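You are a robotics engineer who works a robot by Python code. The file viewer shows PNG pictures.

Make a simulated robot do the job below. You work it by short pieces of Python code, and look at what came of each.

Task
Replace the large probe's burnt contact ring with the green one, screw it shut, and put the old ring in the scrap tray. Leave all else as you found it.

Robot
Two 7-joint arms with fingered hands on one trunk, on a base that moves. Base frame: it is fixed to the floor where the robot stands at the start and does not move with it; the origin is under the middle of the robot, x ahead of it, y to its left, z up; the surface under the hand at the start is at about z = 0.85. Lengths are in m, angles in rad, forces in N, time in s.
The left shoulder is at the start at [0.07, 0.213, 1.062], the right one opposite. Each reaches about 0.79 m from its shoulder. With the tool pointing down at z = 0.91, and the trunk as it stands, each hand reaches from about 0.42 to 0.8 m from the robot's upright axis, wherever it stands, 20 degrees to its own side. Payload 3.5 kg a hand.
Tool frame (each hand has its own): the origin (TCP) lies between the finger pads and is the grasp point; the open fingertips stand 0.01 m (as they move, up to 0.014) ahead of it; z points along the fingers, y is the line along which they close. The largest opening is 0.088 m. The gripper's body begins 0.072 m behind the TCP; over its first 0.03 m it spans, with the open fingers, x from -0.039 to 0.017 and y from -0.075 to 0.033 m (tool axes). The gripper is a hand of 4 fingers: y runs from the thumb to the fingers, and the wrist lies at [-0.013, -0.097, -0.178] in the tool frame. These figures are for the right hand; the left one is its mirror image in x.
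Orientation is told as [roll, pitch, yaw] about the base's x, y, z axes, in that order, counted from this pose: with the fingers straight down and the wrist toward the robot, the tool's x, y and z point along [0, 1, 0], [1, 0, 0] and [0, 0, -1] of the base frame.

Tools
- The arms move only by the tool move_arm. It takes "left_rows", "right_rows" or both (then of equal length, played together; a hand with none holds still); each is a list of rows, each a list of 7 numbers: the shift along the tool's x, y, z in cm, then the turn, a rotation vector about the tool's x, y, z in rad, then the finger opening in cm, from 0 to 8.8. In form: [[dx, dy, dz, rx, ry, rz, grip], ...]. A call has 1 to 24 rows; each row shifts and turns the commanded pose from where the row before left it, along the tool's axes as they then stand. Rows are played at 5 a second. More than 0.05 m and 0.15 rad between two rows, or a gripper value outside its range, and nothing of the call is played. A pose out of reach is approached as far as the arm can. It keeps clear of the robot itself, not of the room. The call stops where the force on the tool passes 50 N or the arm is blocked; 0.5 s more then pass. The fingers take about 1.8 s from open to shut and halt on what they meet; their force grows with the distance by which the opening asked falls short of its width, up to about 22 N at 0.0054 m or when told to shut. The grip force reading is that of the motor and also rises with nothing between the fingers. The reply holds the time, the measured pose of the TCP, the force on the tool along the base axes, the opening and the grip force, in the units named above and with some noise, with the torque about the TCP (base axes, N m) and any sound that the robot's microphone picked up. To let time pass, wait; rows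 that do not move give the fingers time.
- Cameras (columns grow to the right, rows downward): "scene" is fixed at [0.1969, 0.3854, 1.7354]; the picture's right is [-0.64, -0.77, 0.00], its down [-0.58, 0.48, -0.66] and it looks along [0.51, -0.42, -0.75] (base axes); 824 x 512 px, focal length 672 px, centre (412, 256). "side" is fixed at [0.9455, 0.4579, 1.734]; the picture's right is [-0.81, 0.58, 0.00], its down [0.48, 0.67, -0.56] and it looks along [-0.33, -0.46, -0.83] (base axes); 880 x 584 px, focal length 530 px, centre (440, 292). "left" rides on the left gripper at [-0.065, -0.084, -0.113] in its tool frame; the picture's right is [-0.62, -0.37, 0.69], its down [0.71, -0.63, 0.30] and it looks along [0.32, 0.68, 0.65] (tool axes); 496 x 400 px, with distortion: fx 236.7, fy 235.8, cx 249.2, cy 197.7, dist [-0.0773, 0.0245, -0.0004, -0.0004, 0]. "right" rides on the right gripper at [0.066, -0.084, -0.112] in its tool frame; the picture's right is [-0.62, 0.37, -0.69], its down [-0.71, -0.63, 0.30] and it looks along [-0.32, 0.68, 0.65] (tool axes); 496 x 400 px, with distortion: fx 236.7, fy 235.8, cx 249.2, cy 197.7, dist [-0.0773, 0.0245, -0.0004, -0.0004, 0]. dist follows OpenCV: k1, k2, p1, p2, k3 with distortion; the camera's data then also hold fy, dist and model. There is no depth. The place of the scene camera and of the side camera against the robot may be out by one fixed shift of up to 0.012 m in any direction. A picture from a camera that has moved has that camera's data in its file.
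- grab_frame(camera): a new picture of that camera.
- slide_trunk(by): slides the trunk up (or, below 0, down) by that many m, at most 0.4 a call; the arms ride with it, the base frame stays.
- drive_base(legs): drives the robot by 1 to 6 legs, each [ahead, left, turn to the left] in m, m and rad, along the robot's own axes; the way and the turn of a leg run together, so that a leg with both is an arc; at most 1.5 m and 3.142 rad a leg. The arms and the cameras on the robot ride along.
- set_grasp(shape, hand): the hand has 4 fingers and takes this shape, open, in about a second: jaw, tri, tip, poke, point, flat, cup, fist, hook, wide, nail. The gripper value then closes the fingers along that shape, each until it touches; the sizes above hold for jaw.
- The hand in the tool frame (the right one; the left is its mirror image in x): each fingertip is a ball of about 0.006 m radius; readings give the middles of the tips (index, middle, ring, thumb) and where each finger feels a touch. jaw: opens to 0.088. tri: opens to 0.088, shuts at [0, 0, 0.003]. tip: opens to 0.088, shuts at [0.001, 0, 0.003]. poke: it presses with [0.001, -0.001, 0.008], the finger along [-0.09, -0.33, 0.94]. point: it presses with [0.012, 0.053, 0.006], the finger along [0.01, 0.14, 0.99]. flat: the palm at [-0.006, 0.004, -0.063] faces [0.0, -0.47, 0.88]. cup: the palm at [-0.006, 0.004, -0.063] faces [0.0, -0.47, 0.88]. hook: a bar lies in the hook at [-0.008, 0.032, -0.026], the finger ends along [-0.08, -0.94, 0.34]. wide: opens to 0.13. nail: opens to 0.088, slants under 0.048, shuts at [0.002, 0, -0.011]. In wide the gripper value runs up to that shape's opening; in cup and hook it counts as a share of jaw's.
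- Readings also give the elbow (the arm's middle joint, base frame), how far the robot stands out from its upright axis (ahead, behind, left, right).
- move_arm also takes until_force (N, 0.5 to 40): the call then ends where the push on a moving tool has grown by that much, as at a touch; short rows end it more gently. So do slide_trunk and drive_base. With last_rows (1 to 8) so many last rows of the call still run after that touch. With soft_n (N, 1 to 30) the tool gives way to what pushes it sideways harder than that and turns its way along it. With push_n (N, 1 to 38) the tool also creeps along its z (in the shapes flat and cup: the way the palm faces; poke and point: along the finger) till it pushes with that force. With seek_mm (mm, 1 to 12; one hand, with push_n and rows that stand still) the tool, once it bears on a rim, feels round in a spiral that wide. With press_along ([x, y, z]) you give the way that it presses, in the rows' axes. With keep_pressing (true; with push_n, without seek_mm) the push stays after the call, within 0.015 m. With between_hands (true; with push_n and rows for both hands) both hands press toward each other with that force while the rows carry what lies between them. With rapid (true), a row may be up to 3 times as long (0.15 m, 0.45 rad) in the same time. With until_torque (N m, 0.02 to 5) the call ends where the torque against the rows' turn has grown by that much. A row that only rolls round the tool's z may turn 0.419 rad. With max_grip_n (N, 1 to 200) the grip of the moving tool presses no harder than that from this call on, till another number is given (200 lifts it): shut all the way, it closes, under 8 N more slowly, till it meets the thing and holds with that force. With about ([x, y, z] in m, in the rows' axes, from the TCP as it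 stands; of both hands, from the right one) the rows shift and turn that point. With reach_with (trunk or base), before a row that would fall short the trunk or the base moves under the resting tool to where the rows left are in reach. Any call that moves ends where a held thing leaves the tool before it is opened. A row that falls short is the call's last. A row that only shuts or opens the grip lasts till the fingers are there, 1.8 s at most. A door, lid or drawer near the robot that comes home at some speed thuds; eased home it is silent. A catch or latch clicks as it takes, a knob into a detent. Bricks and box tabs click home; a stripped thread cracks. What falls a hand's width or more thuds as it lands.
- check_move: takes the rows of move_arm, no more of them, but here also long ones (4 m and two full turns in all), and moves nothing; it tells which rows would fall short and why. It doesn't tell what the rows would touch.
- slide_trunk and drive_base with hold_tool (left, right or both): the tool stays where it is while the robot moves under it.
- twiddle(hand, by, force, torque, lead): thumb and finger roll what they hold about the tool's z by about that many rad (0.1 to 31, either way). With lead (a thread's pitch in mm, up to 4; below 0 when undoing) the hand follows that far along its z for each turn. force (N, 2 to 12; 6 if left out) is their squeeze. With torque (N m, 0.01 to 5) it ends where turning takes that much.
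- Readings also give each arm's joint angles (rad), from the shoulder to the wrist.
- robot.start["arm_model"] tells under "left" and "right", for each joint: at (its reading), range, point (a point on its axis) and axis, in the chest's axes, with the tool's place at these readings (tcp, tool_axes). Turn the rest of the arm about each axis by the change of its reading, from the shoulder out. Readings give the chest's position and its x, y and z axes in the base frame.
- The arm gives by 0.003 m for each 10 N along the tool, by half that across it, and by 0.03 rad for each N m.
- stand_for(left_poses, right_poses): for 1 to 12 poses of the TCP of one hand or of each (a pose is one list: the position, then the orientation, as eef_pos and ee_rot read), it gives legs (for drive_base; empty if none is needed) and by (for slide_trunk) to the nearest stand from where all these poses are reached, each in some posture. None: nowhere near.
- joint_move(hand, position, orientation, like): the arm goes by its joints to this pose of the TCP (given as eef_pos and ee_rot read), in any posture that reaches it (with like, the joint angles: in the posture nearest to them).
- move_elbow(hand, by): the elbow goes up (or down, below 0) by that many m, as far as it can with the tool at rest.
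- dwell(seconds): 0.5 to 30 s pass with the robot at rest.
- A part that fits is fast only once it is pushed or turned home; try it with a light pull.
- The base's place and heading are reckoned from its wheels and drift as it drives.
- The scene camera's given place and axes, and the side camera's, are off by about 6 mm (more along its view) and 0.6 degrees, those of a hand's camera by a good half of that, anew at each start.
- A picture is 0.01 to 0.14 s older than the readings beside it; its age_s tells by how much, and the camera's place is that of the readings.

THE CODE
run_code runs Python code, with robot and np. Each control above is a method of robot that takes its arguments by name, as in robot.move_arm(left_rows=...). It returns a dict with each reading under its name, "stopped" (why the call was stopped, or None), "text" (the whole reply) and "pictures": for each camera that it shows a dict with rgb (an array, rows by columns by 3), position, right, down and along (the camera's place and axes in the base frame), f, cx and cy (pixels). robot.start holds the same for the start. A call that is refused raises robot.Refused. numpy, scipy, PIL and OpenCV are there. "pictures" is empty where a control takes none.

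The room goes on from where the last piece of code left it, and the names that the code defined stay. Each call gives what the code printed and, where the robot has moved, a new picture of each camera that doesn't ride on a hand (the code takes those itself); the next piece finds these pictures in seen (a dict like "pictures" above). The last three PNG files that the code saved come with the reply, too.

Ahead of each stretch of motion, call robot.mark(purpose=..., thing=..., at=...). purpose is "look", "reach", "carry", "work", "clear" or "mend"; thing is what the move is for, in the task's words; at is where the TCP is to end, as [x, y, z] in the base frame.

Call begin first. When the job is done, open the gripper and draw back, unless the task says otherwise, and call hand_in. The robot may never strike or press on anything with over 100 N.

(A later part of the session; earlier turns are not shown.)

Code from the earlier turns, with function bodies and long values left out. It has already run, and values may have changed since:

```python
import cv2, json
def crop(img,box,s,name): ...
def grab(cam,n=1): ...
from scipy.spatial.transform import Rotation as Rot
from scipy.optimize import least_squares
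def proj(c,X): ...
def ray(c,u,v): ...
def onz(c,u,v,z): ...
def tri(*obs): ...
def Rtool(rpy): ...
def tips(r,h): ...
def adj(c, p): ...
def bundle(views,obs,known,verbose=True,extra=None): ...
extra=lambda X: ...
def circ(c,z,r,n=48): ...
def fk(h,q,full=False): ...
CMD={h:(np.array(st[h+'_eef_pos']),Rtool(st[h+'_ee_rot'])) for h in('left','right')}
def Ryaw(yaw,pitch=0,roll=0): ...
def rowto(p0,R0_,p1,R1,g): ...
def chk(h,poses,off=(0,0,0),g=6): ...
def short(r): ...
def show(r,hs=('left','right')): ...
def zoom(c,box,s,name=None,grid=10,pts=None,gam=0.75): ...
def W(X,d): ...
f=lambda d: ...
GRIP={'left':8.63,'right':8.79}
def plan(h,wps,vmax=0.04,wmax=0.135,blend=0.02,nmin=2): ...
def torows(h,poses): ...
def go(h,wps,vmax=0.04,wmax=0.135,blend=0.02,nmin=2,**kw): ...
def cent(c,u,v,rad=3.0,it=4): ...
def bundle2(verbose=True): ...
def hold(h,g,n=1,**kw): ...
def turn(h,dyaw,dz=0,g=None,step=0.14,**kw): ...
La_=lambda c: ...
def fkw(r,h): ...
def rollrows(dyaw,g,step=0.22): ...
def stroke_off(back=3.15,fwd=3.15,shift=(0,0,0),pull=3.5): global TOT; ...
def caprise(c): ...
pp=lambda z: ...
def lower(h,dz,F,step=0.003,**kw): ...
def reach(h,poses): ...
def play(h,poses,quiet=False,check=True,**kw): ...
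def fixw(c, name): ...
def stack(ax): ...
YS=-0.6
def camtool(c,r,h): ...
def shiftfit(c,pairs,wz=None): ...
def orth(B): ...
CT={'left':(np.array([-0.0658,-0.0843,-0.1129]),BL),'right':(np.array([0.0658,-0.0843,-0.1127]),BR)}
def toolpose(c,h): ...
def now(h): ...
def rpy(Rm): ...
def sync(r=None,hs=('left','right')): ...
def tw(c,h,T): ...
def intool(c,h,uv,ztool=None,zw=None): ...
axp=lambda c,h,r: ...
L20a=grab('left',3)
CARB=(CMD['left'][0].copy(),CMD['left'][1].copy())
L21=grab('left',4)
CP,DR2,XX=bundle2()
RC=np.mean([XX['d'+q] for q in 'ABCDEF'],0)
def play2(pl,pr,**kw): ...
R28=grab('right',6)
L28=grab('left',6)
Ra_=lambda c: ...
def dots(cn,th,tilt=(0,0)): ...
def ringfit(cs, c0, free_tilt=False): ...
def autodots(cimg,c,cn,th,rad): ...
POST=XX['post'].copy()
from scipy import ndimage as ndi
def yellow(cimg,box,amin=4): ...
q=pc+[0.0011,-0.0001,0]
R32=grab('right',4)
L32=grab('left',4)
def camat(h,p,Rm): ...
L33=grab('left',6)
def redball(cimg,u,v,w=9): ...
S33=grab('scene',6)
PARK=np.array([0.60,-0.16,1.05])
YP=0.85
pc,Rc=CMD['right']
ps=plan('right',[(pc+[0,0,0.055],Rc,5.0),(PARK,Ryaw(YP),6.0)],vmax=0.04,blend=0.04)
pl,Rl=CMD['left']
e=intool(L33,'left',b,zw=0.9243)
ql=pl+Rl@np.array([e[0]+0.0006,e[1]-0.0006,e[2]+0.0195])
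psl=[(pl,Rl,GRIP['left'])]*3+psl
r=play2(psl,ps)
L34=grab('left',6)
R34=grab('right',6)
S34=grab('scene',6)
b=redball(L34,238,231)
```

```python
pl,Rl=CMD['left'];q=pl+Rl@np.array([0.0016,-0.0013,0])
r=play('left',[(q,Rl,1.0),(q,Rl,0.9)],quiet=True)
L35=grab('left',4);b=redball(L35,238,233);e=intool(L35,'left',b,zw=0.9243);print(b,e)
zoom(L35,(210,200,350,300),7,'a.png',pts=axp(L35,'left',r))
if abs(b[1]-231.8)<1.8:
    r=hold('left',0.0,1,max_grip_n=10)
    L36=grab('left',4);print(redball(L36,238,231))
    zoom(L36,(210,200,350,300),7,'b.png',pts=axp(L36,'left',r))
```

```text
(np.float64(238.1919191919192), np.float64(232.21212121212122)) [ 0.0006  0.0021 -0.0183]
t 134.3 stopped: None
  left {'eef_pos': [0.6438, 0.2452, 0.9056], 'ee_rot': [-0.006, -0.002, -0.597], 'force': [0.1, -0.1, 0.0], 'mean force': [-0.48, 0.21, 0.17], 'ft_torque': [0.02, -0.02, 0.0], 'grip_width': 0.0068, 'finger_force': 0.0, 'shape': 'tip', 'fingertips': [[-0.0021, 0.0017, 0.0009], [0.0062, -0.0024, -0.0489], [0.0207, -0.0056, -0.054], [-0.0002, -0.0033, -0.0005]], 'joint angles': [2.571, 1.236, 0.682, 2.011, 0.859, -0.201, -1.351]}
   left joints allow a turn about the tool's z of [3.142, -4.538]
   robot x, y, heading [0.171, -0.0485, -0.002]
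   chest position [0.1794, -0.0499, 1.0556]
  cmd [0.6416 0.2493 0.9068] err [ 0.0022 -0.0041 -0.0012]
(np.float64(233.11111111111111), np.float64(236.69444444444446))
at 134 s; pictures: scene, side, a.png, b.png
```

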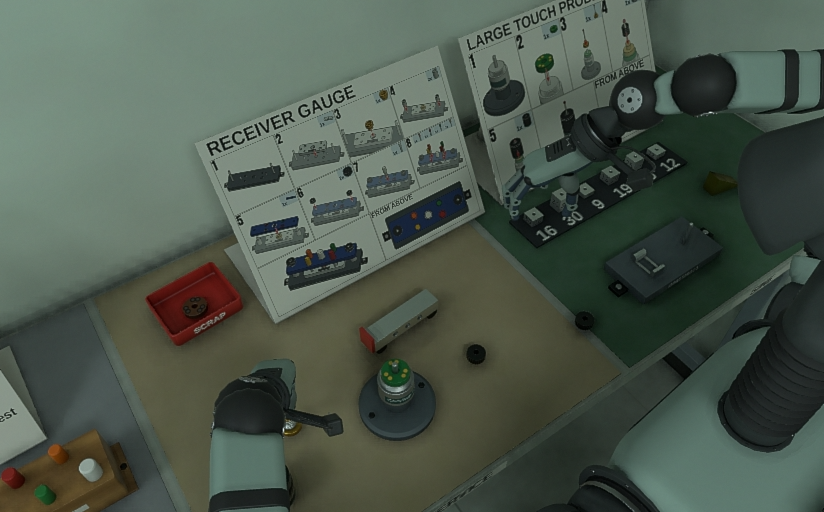

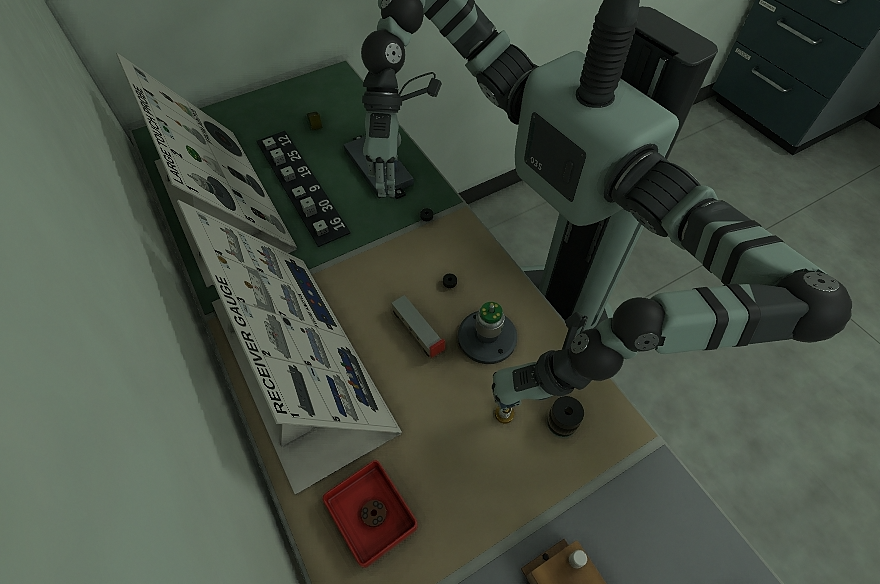

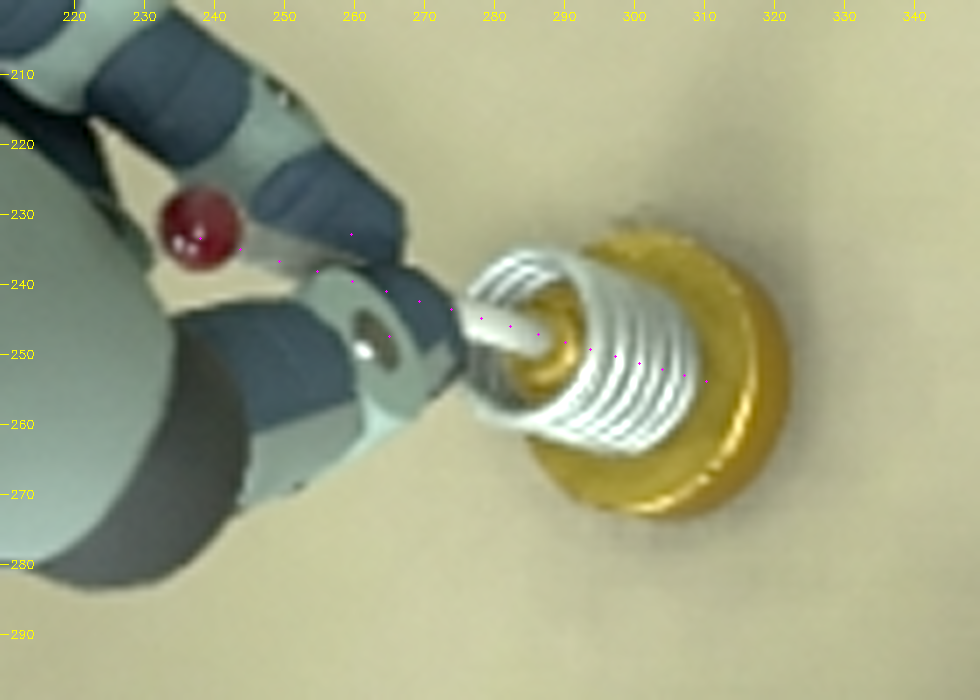

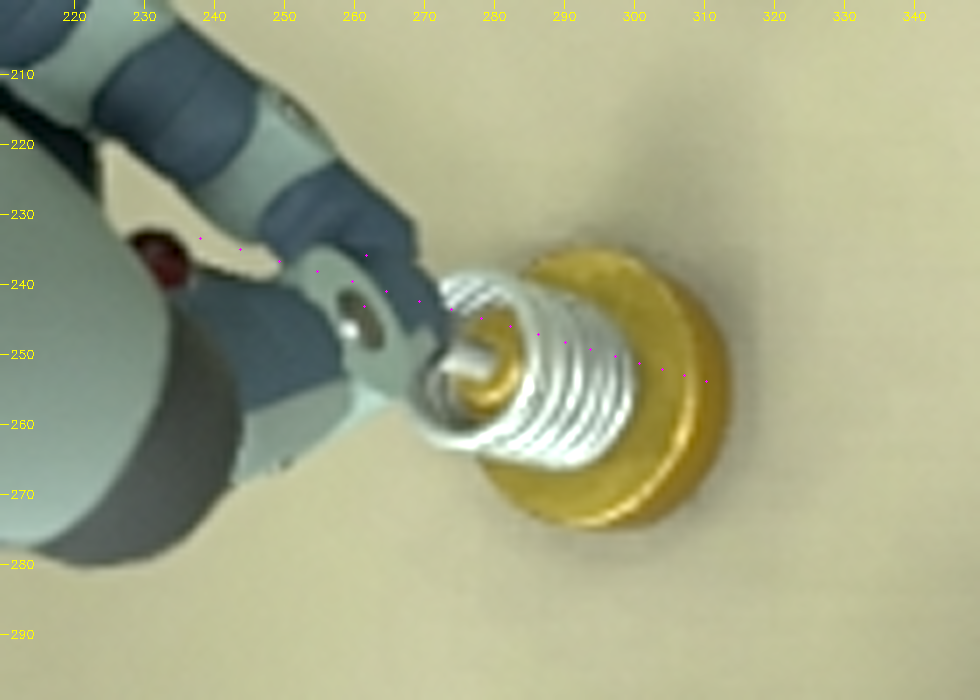

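```python
R36=grab('right',8);D36=grab('side',8);L36=grab('left',8)
zoom(R36,(140,0,215,60),14,'a.png',grid=5)
zoom(R34,(140,0,215,60),14,'b.png',grid=5)
def tproj(h,T):
    c=camat(h,np.zeros(3),np.eye(3));return proj(c,T)
def flange_edges(cimg,box=(270,220,335,285)):
    x0,y0,x1,y1=box;s=4
    a=cv2.resize(cimg['rgb'][y0:y1,x0:x1].astype(np.float32),None,fx=s,fy=s,interpolation=cv2.INTER_CUBIC)
    m=((a[...,0]-a[...,2])/(a[...,1]+10)>0.5)&(a[...,0]>0.9*a[...,1])
    lab,n=ndi.label(m);i=np.argmax(np.bincount(lab.ravel())[1:])+1
    pts=np.argwhere(lab==i)[:,::-1].astype(np.int32);h=cv2.convexHull(pts)[:,0]
    return (h+0.5)/s-0.5+[x0,y0]
def supp(P_,angs): return np.array([np.max(P_@[np.cos(a),np.sin(a)]) for a in angs])
ANG=np.radians(np.arange(-100,121,10))
def carrierfit(cimg,ball=None,rf=0.0166,free=False,box=(270,220,335,285)):
    h=flange_edges(cimg,box);so=supp(h,ANG)
    def f(x):
        Rm=Rot.from_rotvec([x[3],x[4],0]).as_matrix();t=np.linspace(0,2*np.pi,90)
        cir=lambda z:x[:3]+np.stack([rf*np.cos(t),rf*np.sin(t),0*t+z],1)@Rm.T
        out=list(supp(tproj('left',np.vstack([cir(-0.0003),cir(-0.0065)])),ANG)-so)
        if ball is not None: out+=list(3*(tproj('left',x[:3]+Rm@[0,0,-0.0748])-ball))
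        return np.r_[out,x[3:5]*(5 if free else 300)]
    s=least_squares(f,[0,0,0.055,0,0],x_scale=[.001]*3+[.01]*2)
    x=s.x;Rm=Rot.from_rotvec([x[3],x[4],0]).as_matrix()
    return x,x[:3]+Rm@[0,0,-(x[2]-0.003)],np.sqrt(np.mean(s.fun**2))
for n,ci,bb in [('L21',L21,redball(L21,238,230)),('L34',L34,redball(L34,238,235)),('L35',L35,redball(L35,238,232)),('L36',L36,(231.5,237.5)),('L20a',L20a,redball(L20a,238,230)),('L33',L33,redball(L33,287,248))]:
    bx=(270,220,335,285) if n!='L33' else (300,230,360,290)
    print(n,bb,*carrierfit(ci,bb,box=bx))
```

```text
L21 (np.float64(239.9047619047619), np.float64(234.0)) [ 0.0008  0.001   0.0577  0.0006 -0.0003] [0.0008 0.001  0.003 ] 0.399614562730895
L34 (np.float64(238.22641509433961), np.float64(236.19811320754718)) [0.0028 0.0004 0.0575 0.0024 0.0019] [0.0027 0.0005 0.003 ] 0.491488769853533
L35 (np.float64(238.1919191919192), np.float64(232.21212121212122)) [ 0.0003 -0.0004  0.0548  0.0069  0.0072] [-0.    -0.     0.003] 1.06285143873802
L36 (231.5, 237.5) [0.0085 0.0043 0.0581 0.0033 0.0031] [0.0084 0.0044 0.003 ] 0.5621916143817947
L20a (np.float64(238.05434782608697), np.float64(230.3586956521739)) [-0.0005 -0.0003  0.0539  0.0084  0.0088] [-0.001   0.0002  0.003 ] 1.3003340670863546
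L33 (np.float64(287.02597402597405), np.float64(248.44155844155844)) [0.0013 0.0002 0.1075 0.0014 0.0006] [0.0012 0.0003 0.003 ] 0.3483559384025017
at 134 s; pictures: a.png, b.png
```

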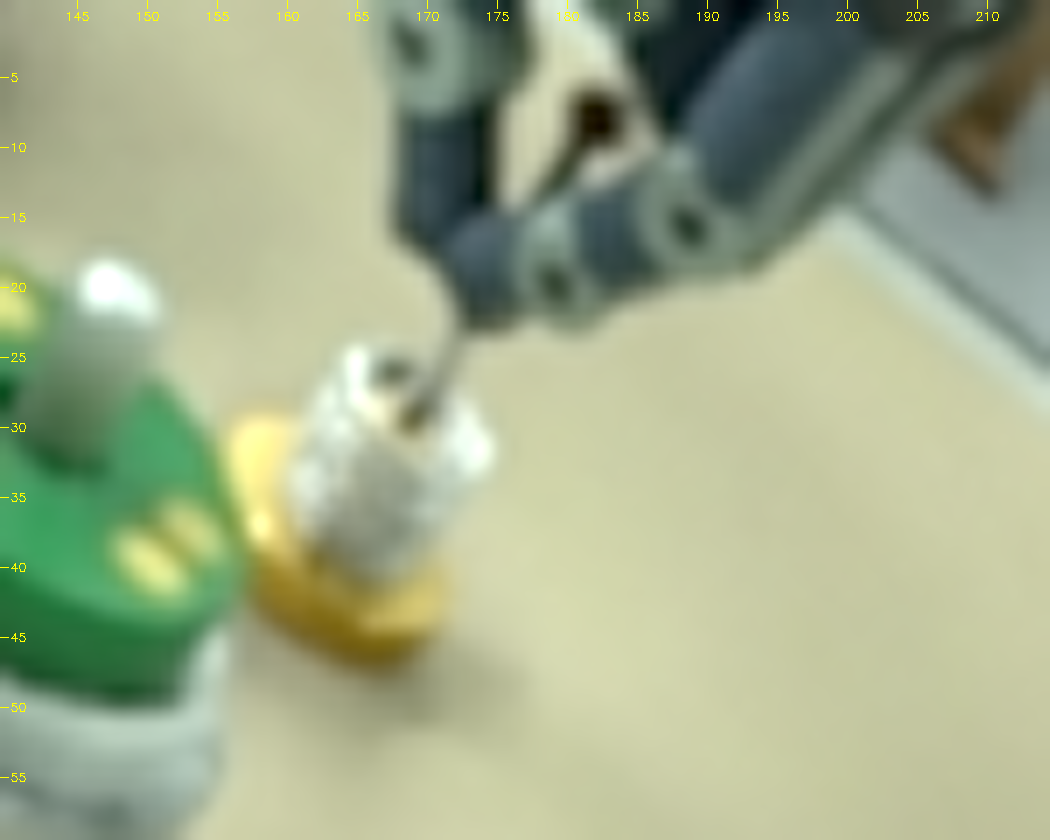

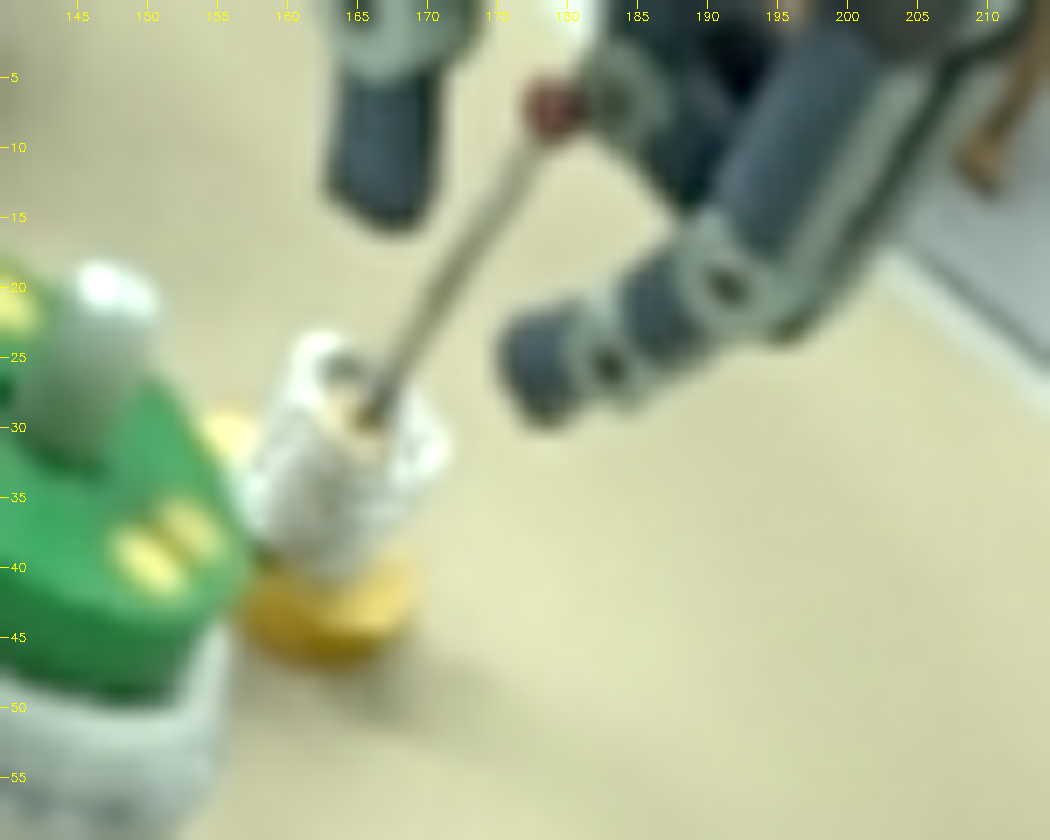

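```python
robot.mark(purpose='mend',thing='stylus carrier with its spring',at=[0.649,0.250,0.905])
pl,Rl=CMD['left'];q=pl+Rl@np.array([0.0076,0.002,0.0])
r=play('left',[(pl,Rl,1.6),((pl+q)/2,Rl,1.6),(q,Rl,1.6),(q,Rl,1.6)]);r37=r
L37=grab('left',10);R37=grab('right',14);D37=grab('side',10);S37=grab('scene',10)
zoom(L37,(210,200,350,300),8,'a.png',pts=axp(L37,'left',r))
zoom(R37,(150,0,205,55),18,'b.png',grid=5)
zoom(D37,(480,375,530,425),18,'c.png',grid=5)
b=redball(L37,238,232);print(b,intool(L37,'left',b,zw=0.9243),carrierfit(L37,b),now('left')[0])
```

```text
t 135.9 stopped: None
  left {'eef_pos': [0.6498, 0.2513, 0.9068], 'ee_rot': [-0.006, -0.002, -0.597], 'force': [0.9, 0.2, 0.0], 'ft_torque': [0.0, 0.05, -0.01], 'grip_width': 0.0183, 'finger_force': 0.1, 'shape': 'tip', 'fingertips': [[0.0, 0.0141, 0.0033], [0.0063, -0.0029, -0.0385], [0.021, -0.0062, -0.0473], [0.0002, -0.0148, 0.0018]], 'joint angles': [2.56, 1.225, 0.679, 1.977, 0.846, -0.216, -1.37]}
   left joints allow a turn about the tool's z of [3.142, -4.538]
   robot x, y, heading [0.171, -0.0485, -0.002]
   chest position [0.1792, -0.0499, 1.0556]
  cmd [0.6475 0.2545 0.9068] err [ 0.0023 -0.0032  0.    ]
(np.float64(238.86274509803923), np.float64(231.83333333333334)) [-0.0006  0.001  -0.0193] (array([0.0012, 0.003 , 0.058 , 0.0016, 0.001 ]), array([0.0011, 0.0031, 0.003 ]), np.float64(0.4318670937173608)) [0.6489 0.2502 0.905 ]
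at 136 s; pictures: scene, side, a.png, b.png, c.png
```

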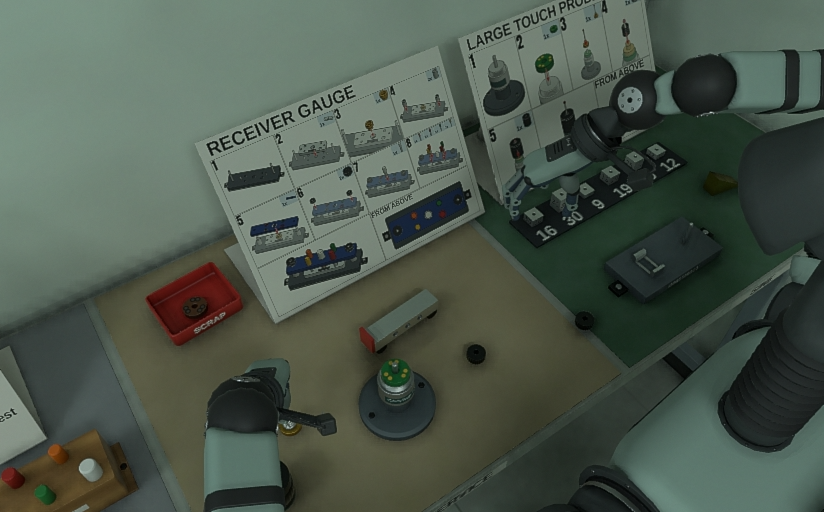

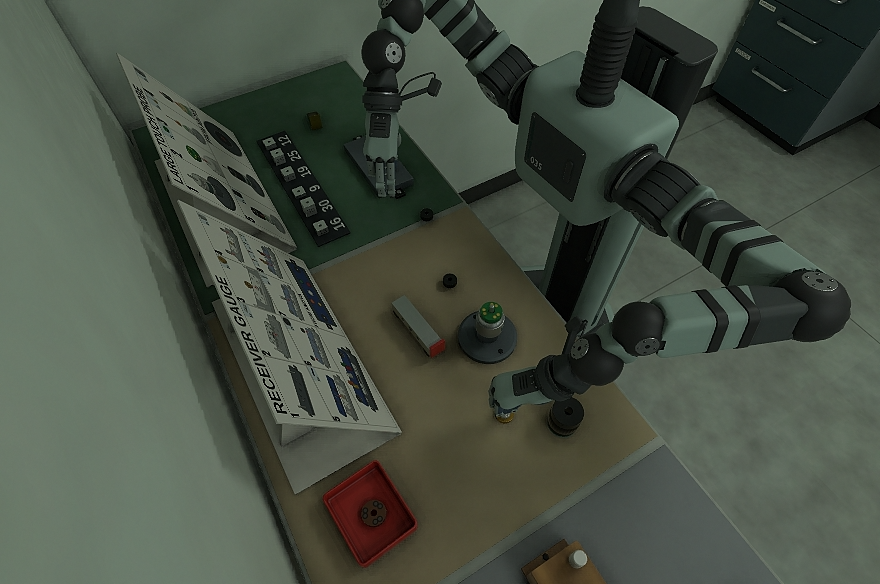

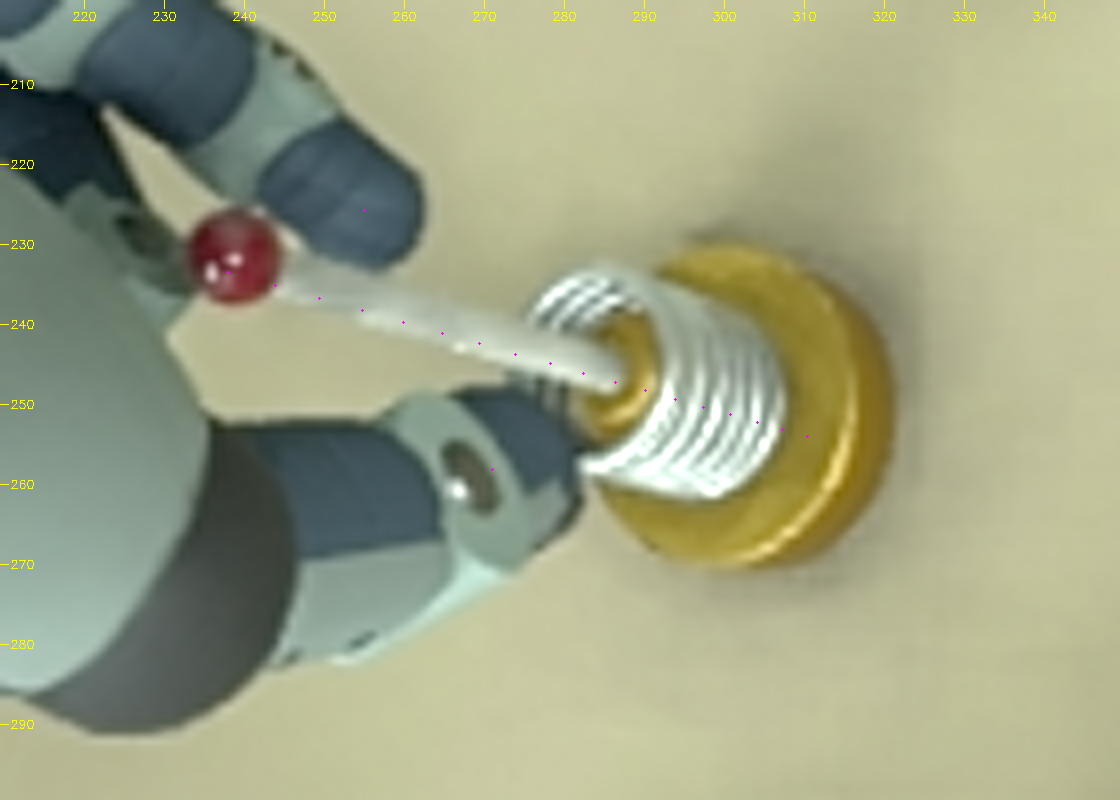

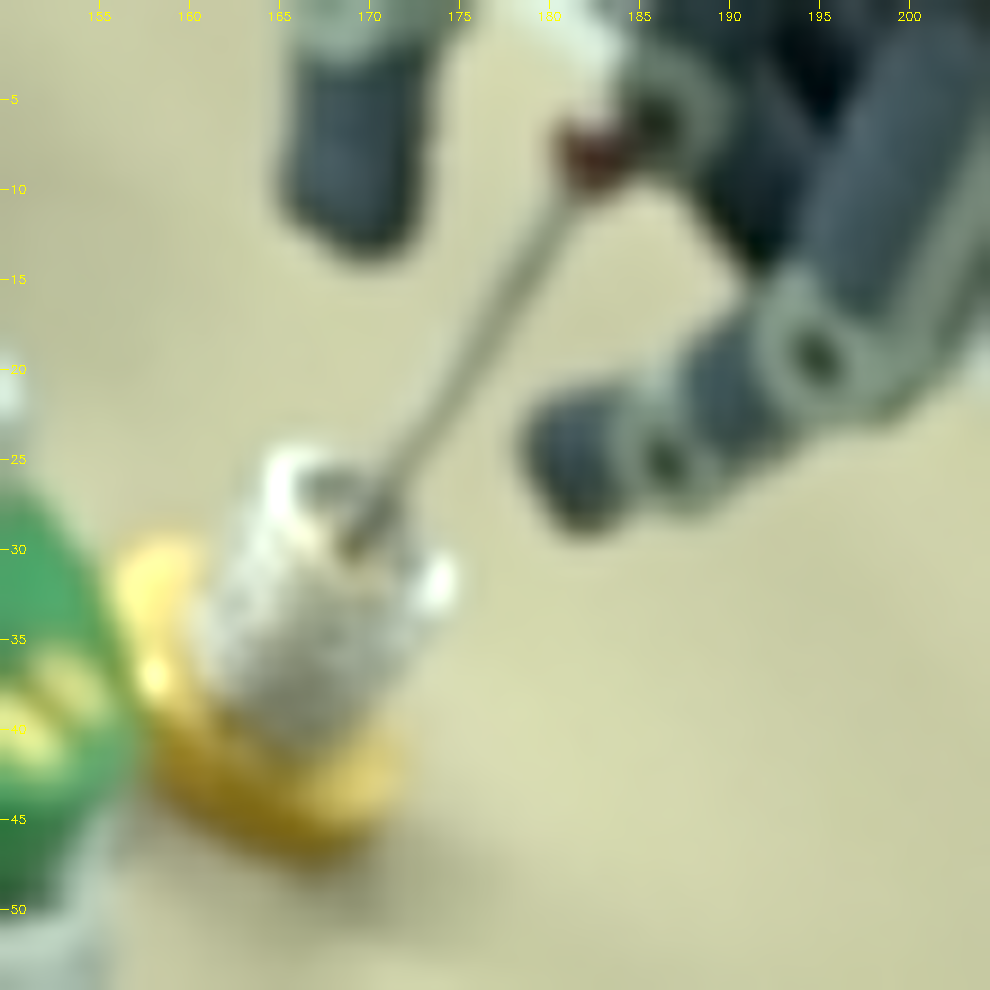

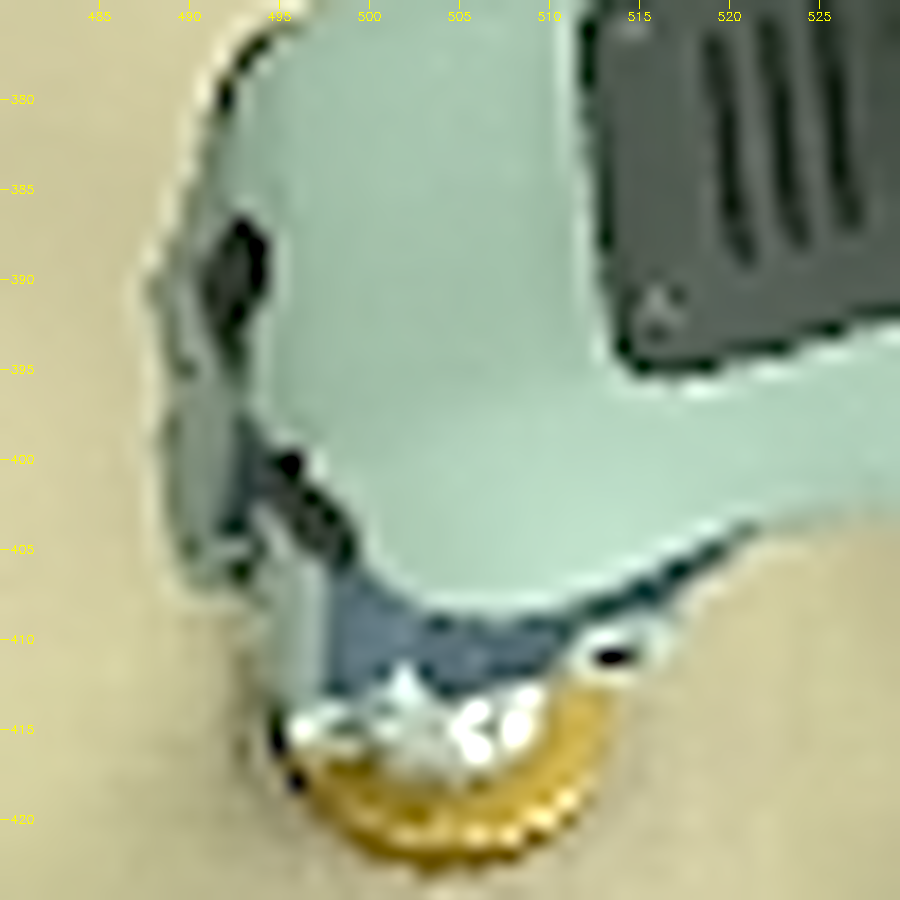

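```python
r=hold('left',0.0,1,max_grip_n=5)
L38=grab('left',6);R38=grab('right',8)
zoom(L38,(210,200,350,300),8,'a.png',pts=axp(L38,'left',r))
zoom(R38,(150,0,205,55),14,'b.png',grid=5)
```

```text
t 137.6 stopped: None
  left {'eef_pos': [0.65, 0.2514, 0.9067], 'ee_rot': [-0.006, -0.002, -0.597], 'force': [-0.2, 0.2, 0.0], 'mean force': [0.02, 0.02, 0.17], 'ft_torque': [0.01, 0.02, -0.01], 'grip_width': 0.0001, 'finger_force': 4.8, 'shape': 'tip', 'fingertips': [[-0.0026, 0.0041, 0.0036], [0.0072, -0.0031, -0.0438], [0.0211, -0.0054, -0.0499], [-0.0001, -0.0078, 0.0029]], 'touch': [[-0.0016, -0.0003, 0.0046], None, None, [-0.0012, -0.0043, 0.003]], 'joint angles': [2.56, 1.225, 0.679, 1.977, 0.846, -0.216, -1.37]}
   left joints allow a turn about the tool's z of [3.142, -4.538]
   robot x, y, heading [0.171, -0.0485, -0.002]
   chest position [0.1794, -0.0499, 1.0556]
  cmd [0.6475 0.2545 0.9068] err [ 0.0025 -0.0031 -0.0001]
at 138 s; pictures: scene, side, a.png, b.png
```

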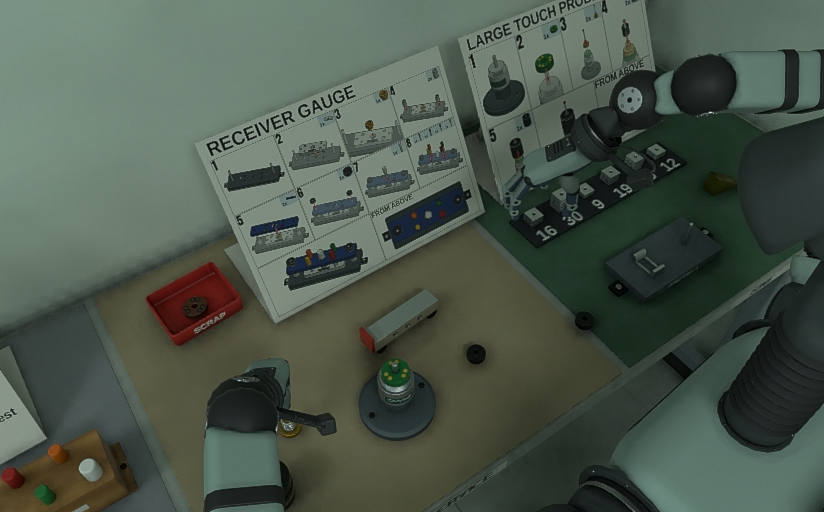

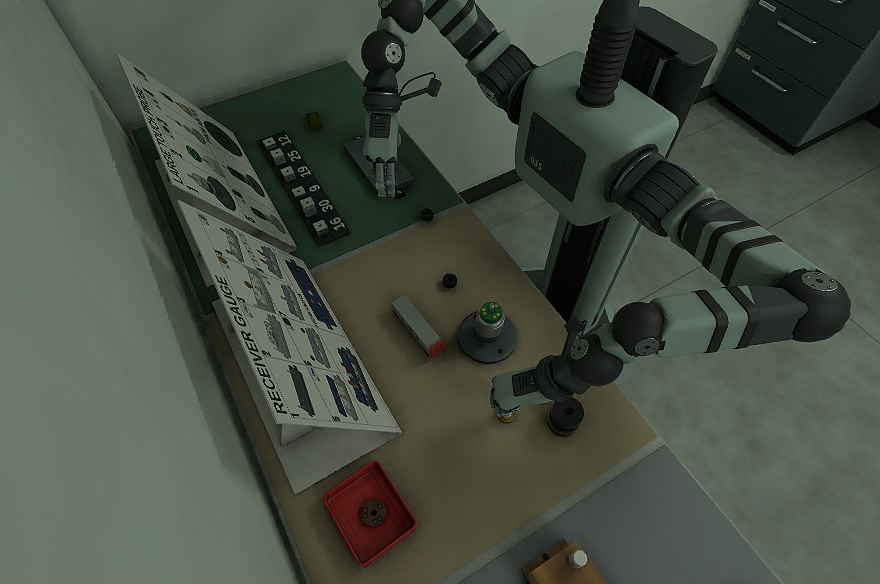

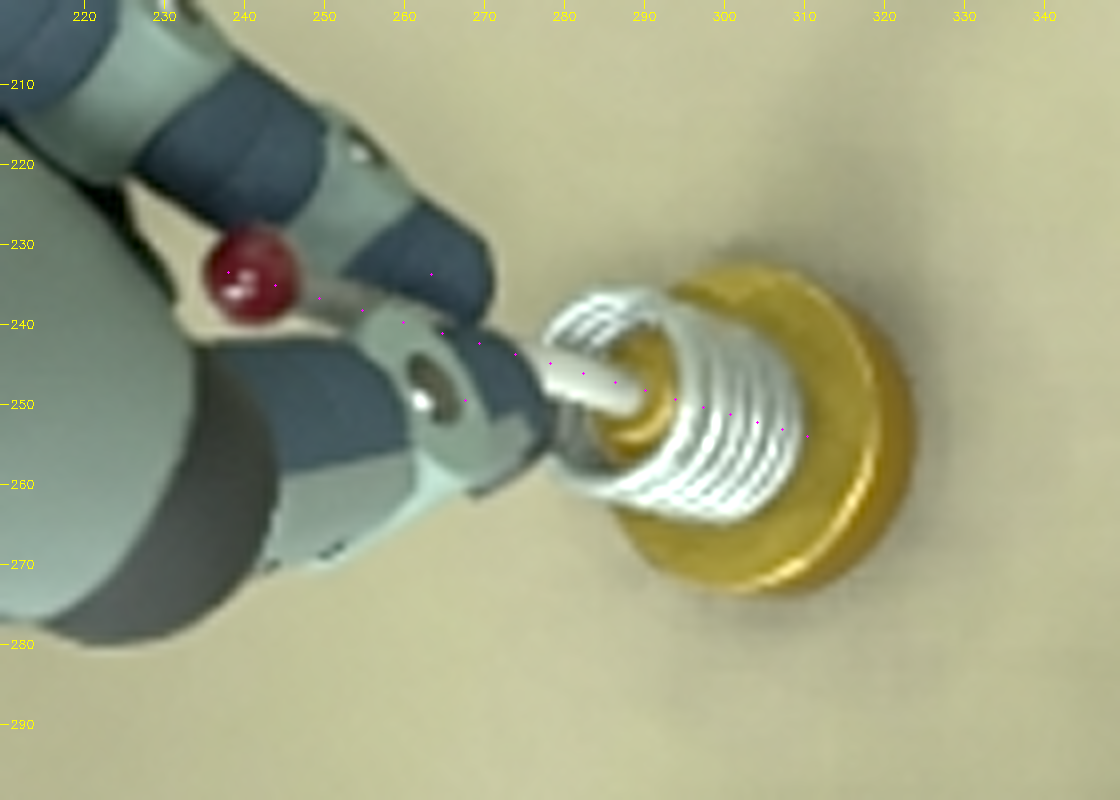

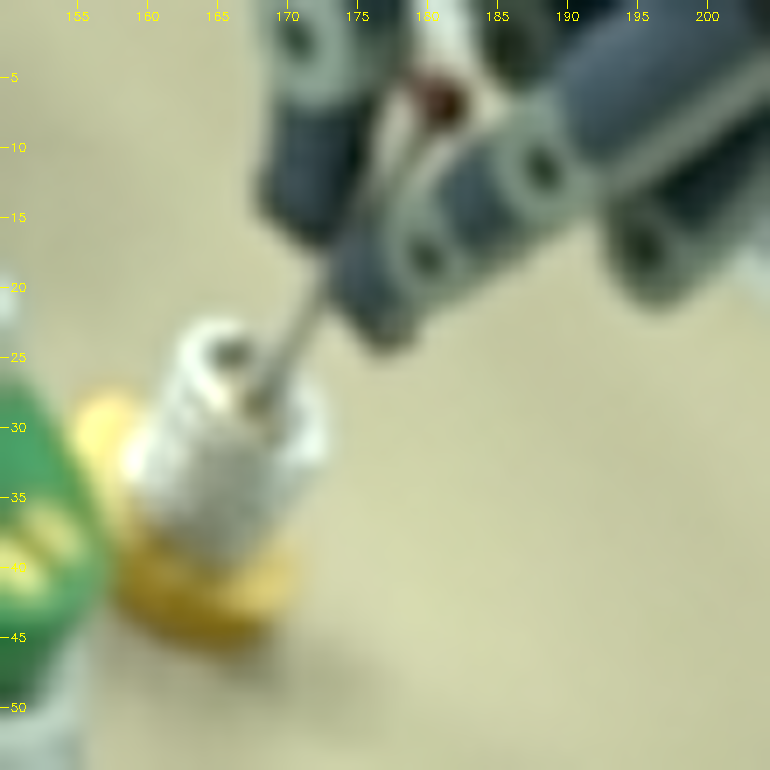

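```python
def sync2(h,r):
    p,Rm=now(h);p=(p+np.array(r[h+'_eef_pos']))/2
    Re=Rtool(r[h+'_ee_rot']);CMD[h]=(p,orth(Rm+Re))
sync2('left',r)
robot.mark(purpose='carry',thing='stylus carrier with its spring',at=[0.581,0.1145,1.001])
pl,Rl=CMD['left']
r=play('left',plan('left',[(pl+[0,0,0.03],Rl,0.0)],vmax=0.012),quiet=True);print(r['left_touch'],r['left_finger_force'],r['left_force'])
assert r['left_finger_force']>2.5
ps=plan('left',[(np.r_[0.64,0.23,1.01],Ryaw(YS),0.0),(np.r_[0.595,0.145,1.04],Ryaw(YS),0.0),(np.r_[0.581,0.1145,1.036],Ryaw(YS),0.0),(np.r_[0.581,0.1145,1.025],Ryaw(YS),0.0)],vmax=0.02,blend=0.02)
r=play('left',ps);r39=r
L39=grab('left',10);R39=grab('right',12);D39=grab('side',10)
zoom(L39,(220,200,400,320),6,'a.png',pts=axp(L39,'left',r))
zoom(R39,(105,0,185,70),14,'b.png',grid=5)
zoom(D39,(465,265,525,345),12,'c.png',grid=5)
```

```text
[[-0.0021, 0.0002, 0.0028], None, None, [-0.0012, -0.0041, 0.0025]] 4.7 [-0.3, 0.2, -0.5]
t 141.9 stopped: None
  left {'eef_pos': [0.5813, 0.1136, 1.0252], 'ee_rot': [0.004, 0.006, -0.595], 'force': [0.2, 0.1, -1.2], 'ft_torque': [-0.05, 0.0, 0.02], 'grip_width': 0.0001, 'finger_force': 4.9, 'shape': 'tip', 'fingertips': [[-0.0006, 0.0038, 0.0038], [0.0066, -0.0031, -0.0467], [0.0207, -0.0037, -0.0539], [-0.0009, -0.0072, 0.0019]], 'touch': [[-0.0014, -0.0004, 0.003], None, None, [-0.001, -0.0043, 0.0023]], 'joint angles': [2.676, 0.963, 1.119, 2.25, 1.049, -0.335, -0.733]}
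   left joints allow a turn about the tool's z of [3.142, -2.443]
   robot x, y, heading [0.171, -0.0485, -0.002]
   chest position [0.1794, -0.0503, 1.0556]
  cmd [0.581  0.1145 1.025 ] err [ 0.0003 -0.0009  0.0002]
at 142 s; pictures: scene, side, a.png, b.png, c.png
```

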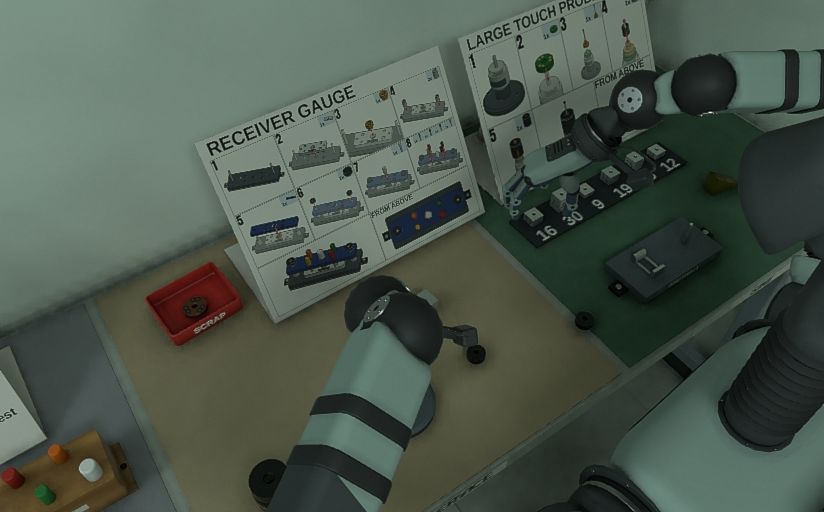

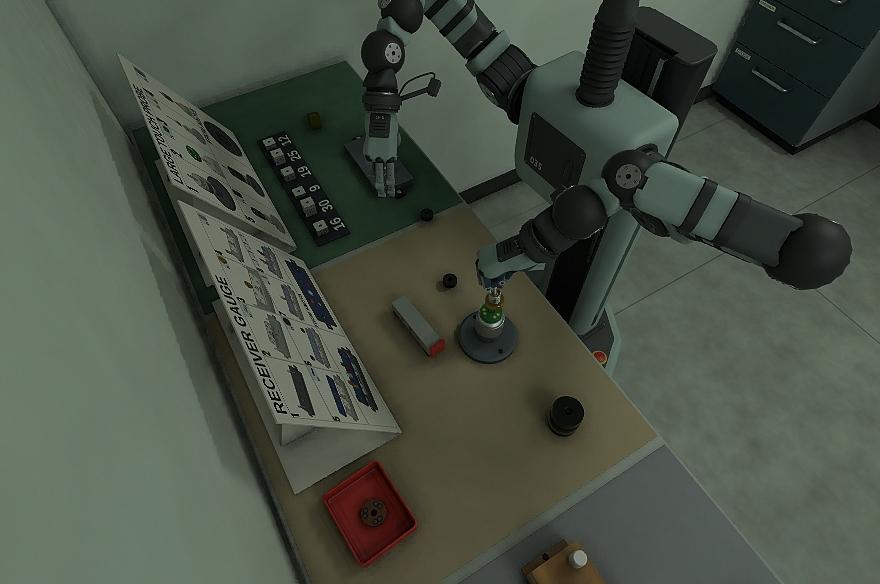

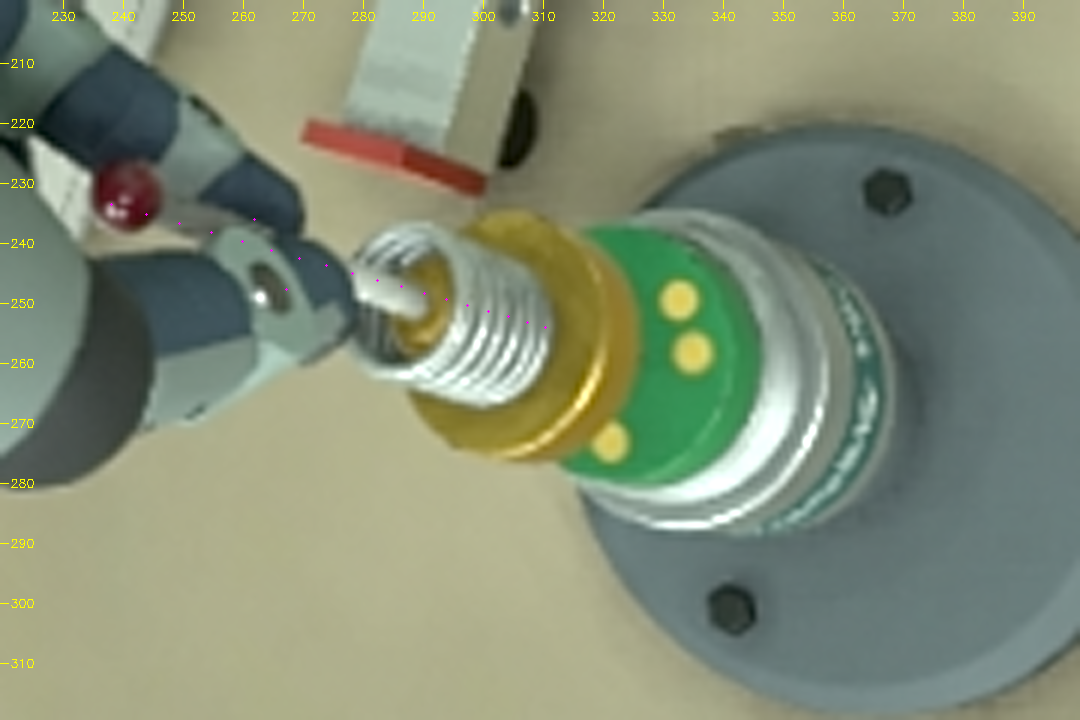

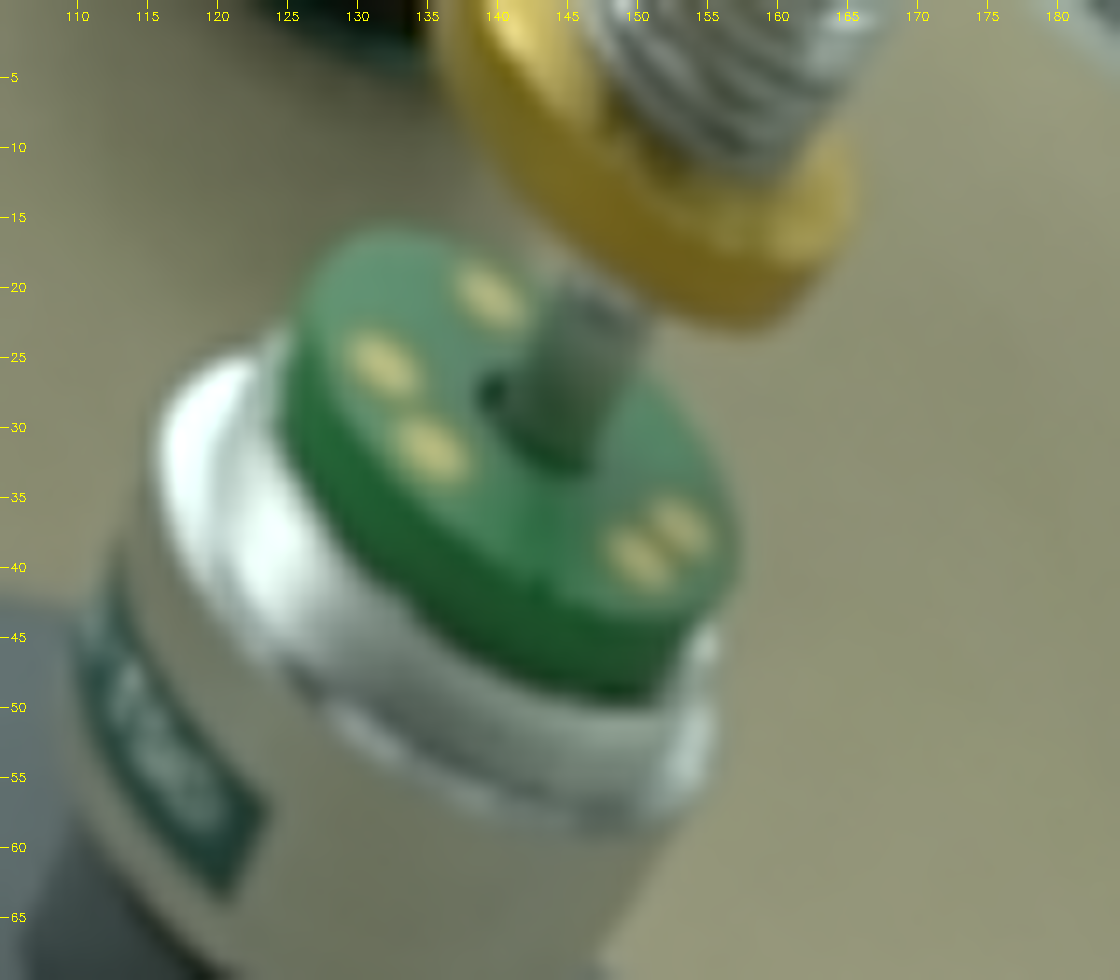

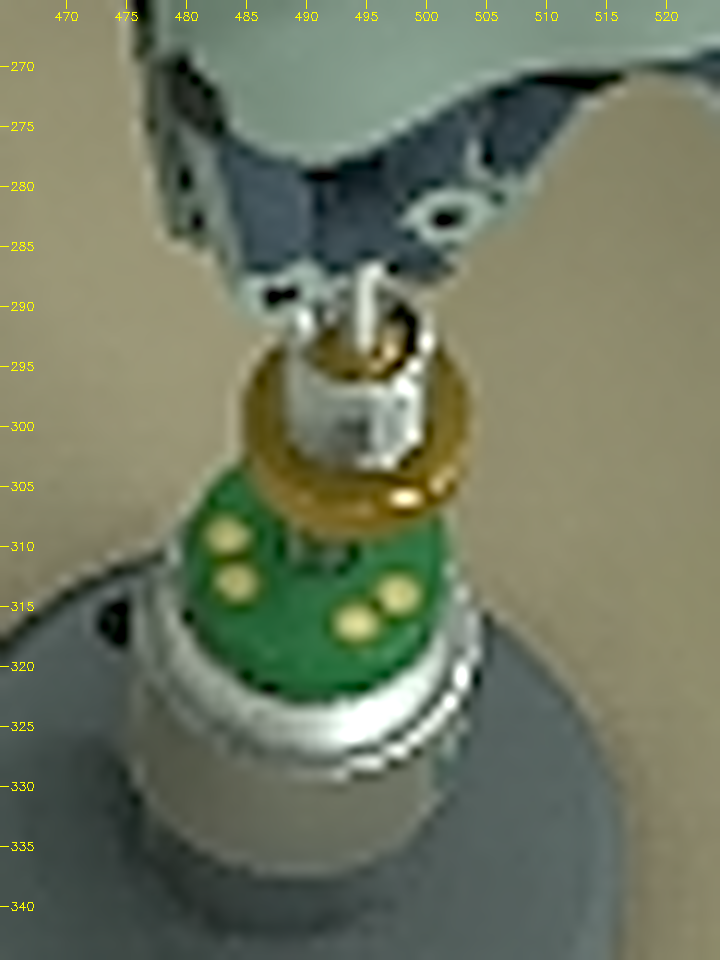

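```python
Sw=fixw(S34,'scene')
xg=ringfit([(Sw,[(390.1,362.4),(396.1,361.1),(404.9,370.2),(402.9,375.1),(389.4,377.6),(385.4,373.7)])],RC.copy());print('green',xg)
def ringfit_z(cs_,c0,th0):
    def f(x):
        X=dots(np.r_[x[:2],c0[2]],x[2]);out=[]
        for c,uvs in cs_:
            P_=proj(c,X)
            for uv in uvs: out+=list(P_[np.argmin(np.linalg.norm(P_-uv,axis=1))]-uv)
        return out
    s=least_squares(f,np.r_[c0[:2],th0],x_scale=[.001,.001,.1]);print('rms',np.sqrt(np.mean(np.square(s.fun))));return np.r_[s.x[:2],c0[2]],s.x[2]
Dw=fixw(D39,'side')
GC,GT=ringfit_z([(Sw,[(390.1,362.4),(396.1,361.1),(404.9,370.2),(402.9,375.1),(389.4,377.6),(385.4,373.7)]),(Dw,[(483.4,309.1),(484.1,312.9),(494.2,316.3),(497.6,314)])],RC.copy(),xg[3]);print(GC,GT)
GD=dots(GC,GT)
def tie(c,uvs,extra=(),wz=0.001):
    P_=proj(c,GD);off=np.zeros(2)
    pairs=[(GD[np.argmin(np.linalg.norm(P_-uv,axis=1))],uv) for uv in uvs]+list(extra)
    d=shiftfit(c,pairs,wz);print('tie',d);o=dict(c);o['position']=c['position']-d;return o
cL=tie(La_(L39),[(332.7,249.5),(334.8,258.3),(321.2,273)],[(XX['bolt1'],(367.4,231.4)),(XX['bolt2'],(341.4,300.9))])
cR=tie(Ra_(R39),[(139.5,20.7),(131.8,25.6),(135.3,31.7),(150.2,39.3),(152.9,37.2)],[(XX['bolt1'],cent(R39,116.7,94.3,5))])
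cD=tie(Dw,[(483.4,309.1),(484.1,312.9),(494.2,316.3),(497.6,314)])
def brass_hull(cimg,box,th=0.45,s=6):
    x0,y0,x1,y1=box
    a=cv2.resize(cimg['rgb'][y0:y1,x0:x1].astype(np.float32),None,fx=s,fy=s,interpolation=cv2.INTER_CUBIC)
    m=((a[...,0]-a[...,2])/(a[...,1]+5)>th)&(a[...,0]>0.88*a[...,1])
    lab,n=ndi.label(m);i=np.argmax(np.bincount(lab.ravel())[1:])+1
    h=cv2.convexHull(np.argwhere(lab==i)[:,::-1].astype(np.int32))[:,0]
    return (h+0.5)/s-0.5+[x0,y0]
hL=brass_hull(L39,(280,225,335,280));hR=brass_hull(R39,(130,0,172,28));hD=brass_hull(D39,(480,290,510,311))
def flange(x,rf,tf):
    Rm=Rot.from_rotvec([x[3],x[4],0]).as_matrix();t=np.linspace(0,2*np.pi,90)
    return np.vstack([x[:3]+np.stack([r_*np.cos(t),r_*np.sin(t),0*t+z],1)@Rm.T for r_,z in[(rf,0.0005),(rf,tf-0.001),(rf-0.001,tf)]]),Rm
AL=np.radians(np.arange(-90,111,10));AR=np.radians(np.arange(-10,171,10));AD=np.radians(np.arange(-10,191,10))
bL=redball(L39,241,232);print(bL)
def ff(x):
    F,Rm=flange(x,x[5],x[6])
    return np.r_[supp(proj(cL,F),AL)-supp(hL,AL),supp(proj(cR,F),AR)-supp(hR,AR),supp(proj(cD,F),AD)-supp(hD,AD),3*(proj(cL,x[:3]+Rm@[0,0,0.0748])-bL),3*(proj(cD,x[:3]+Rm@[0,0,0.035])[0]-495.0),(x[5]-0.0166)/0.0005,(x[6]-0.008)/0.001,x[3:5]/0.05]
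s=least_squares(ff,[0.578,0.115,0.97,0,0,0.0166,0.008],x_scale=[.001]*3+[.01]*2+[.001]*2,loss='soft_l1');xc=s.x;print(xc,np.sqrt(np.mean(s.fun**2)),'offset to post',POST[:2]-xc[:2])
F,_=flange(xc,xc[5],xc[6])
zoom(L39,(270,220,360,290),11,'a.png',pts=proj(cL,np.vstack([F[::2],GD])))
zoom(R39,(120,0,180,55),15,'b.png',grid=5,pts=proj(cR,np.vstack([F[::2],GD,circ(POST,POST[2]-0.002,0.004,16)])))
zoom(D39,(475,280,515,325),18,'c.png',grid=5,pts=proj(cD,np.vstack([F[::2],GD])))
```

```text
rms px 0.09979810913794464
green [ 0.574   0.1171  0.9537  1.6061 -0.     -0.    ]
rms 0.10518700821883337
[0.5778 0.1144 0.9461] 1.6049927975015257
res [ 0.1015 -0.0384  0.2203 -0.1923 -0.1823 -0.0438 -0.1823  0.1603 -0.0097
  0.2005]
tie [ 0.0001 -0.0002 -0.    ]
res [ 0.0566  0.1701  0.0316  0.1846 -0.178  -0.1376 -0.0383  0.2704  0.16
  0.1328 -0.16   -0.6216]
tie [-0.0017 -0.0005  0.0009]
res [-0.0258  0.0091  0.0641 -0.0432 -0.009   0.0295 -0.0293  0.005 ]
tie [ 0.     -0.0001  0.    ]
(np.float64(240.7872340425532), np.float64(231.72340425531914))
[0.5743 0.1165 0.972  0.0602 0.0454 0.0162 0.0084] 0.9973912051386618 offset to post [ 0.004  -0.0019]
at 142 s; pictures: a.png, b.png, c.png
```

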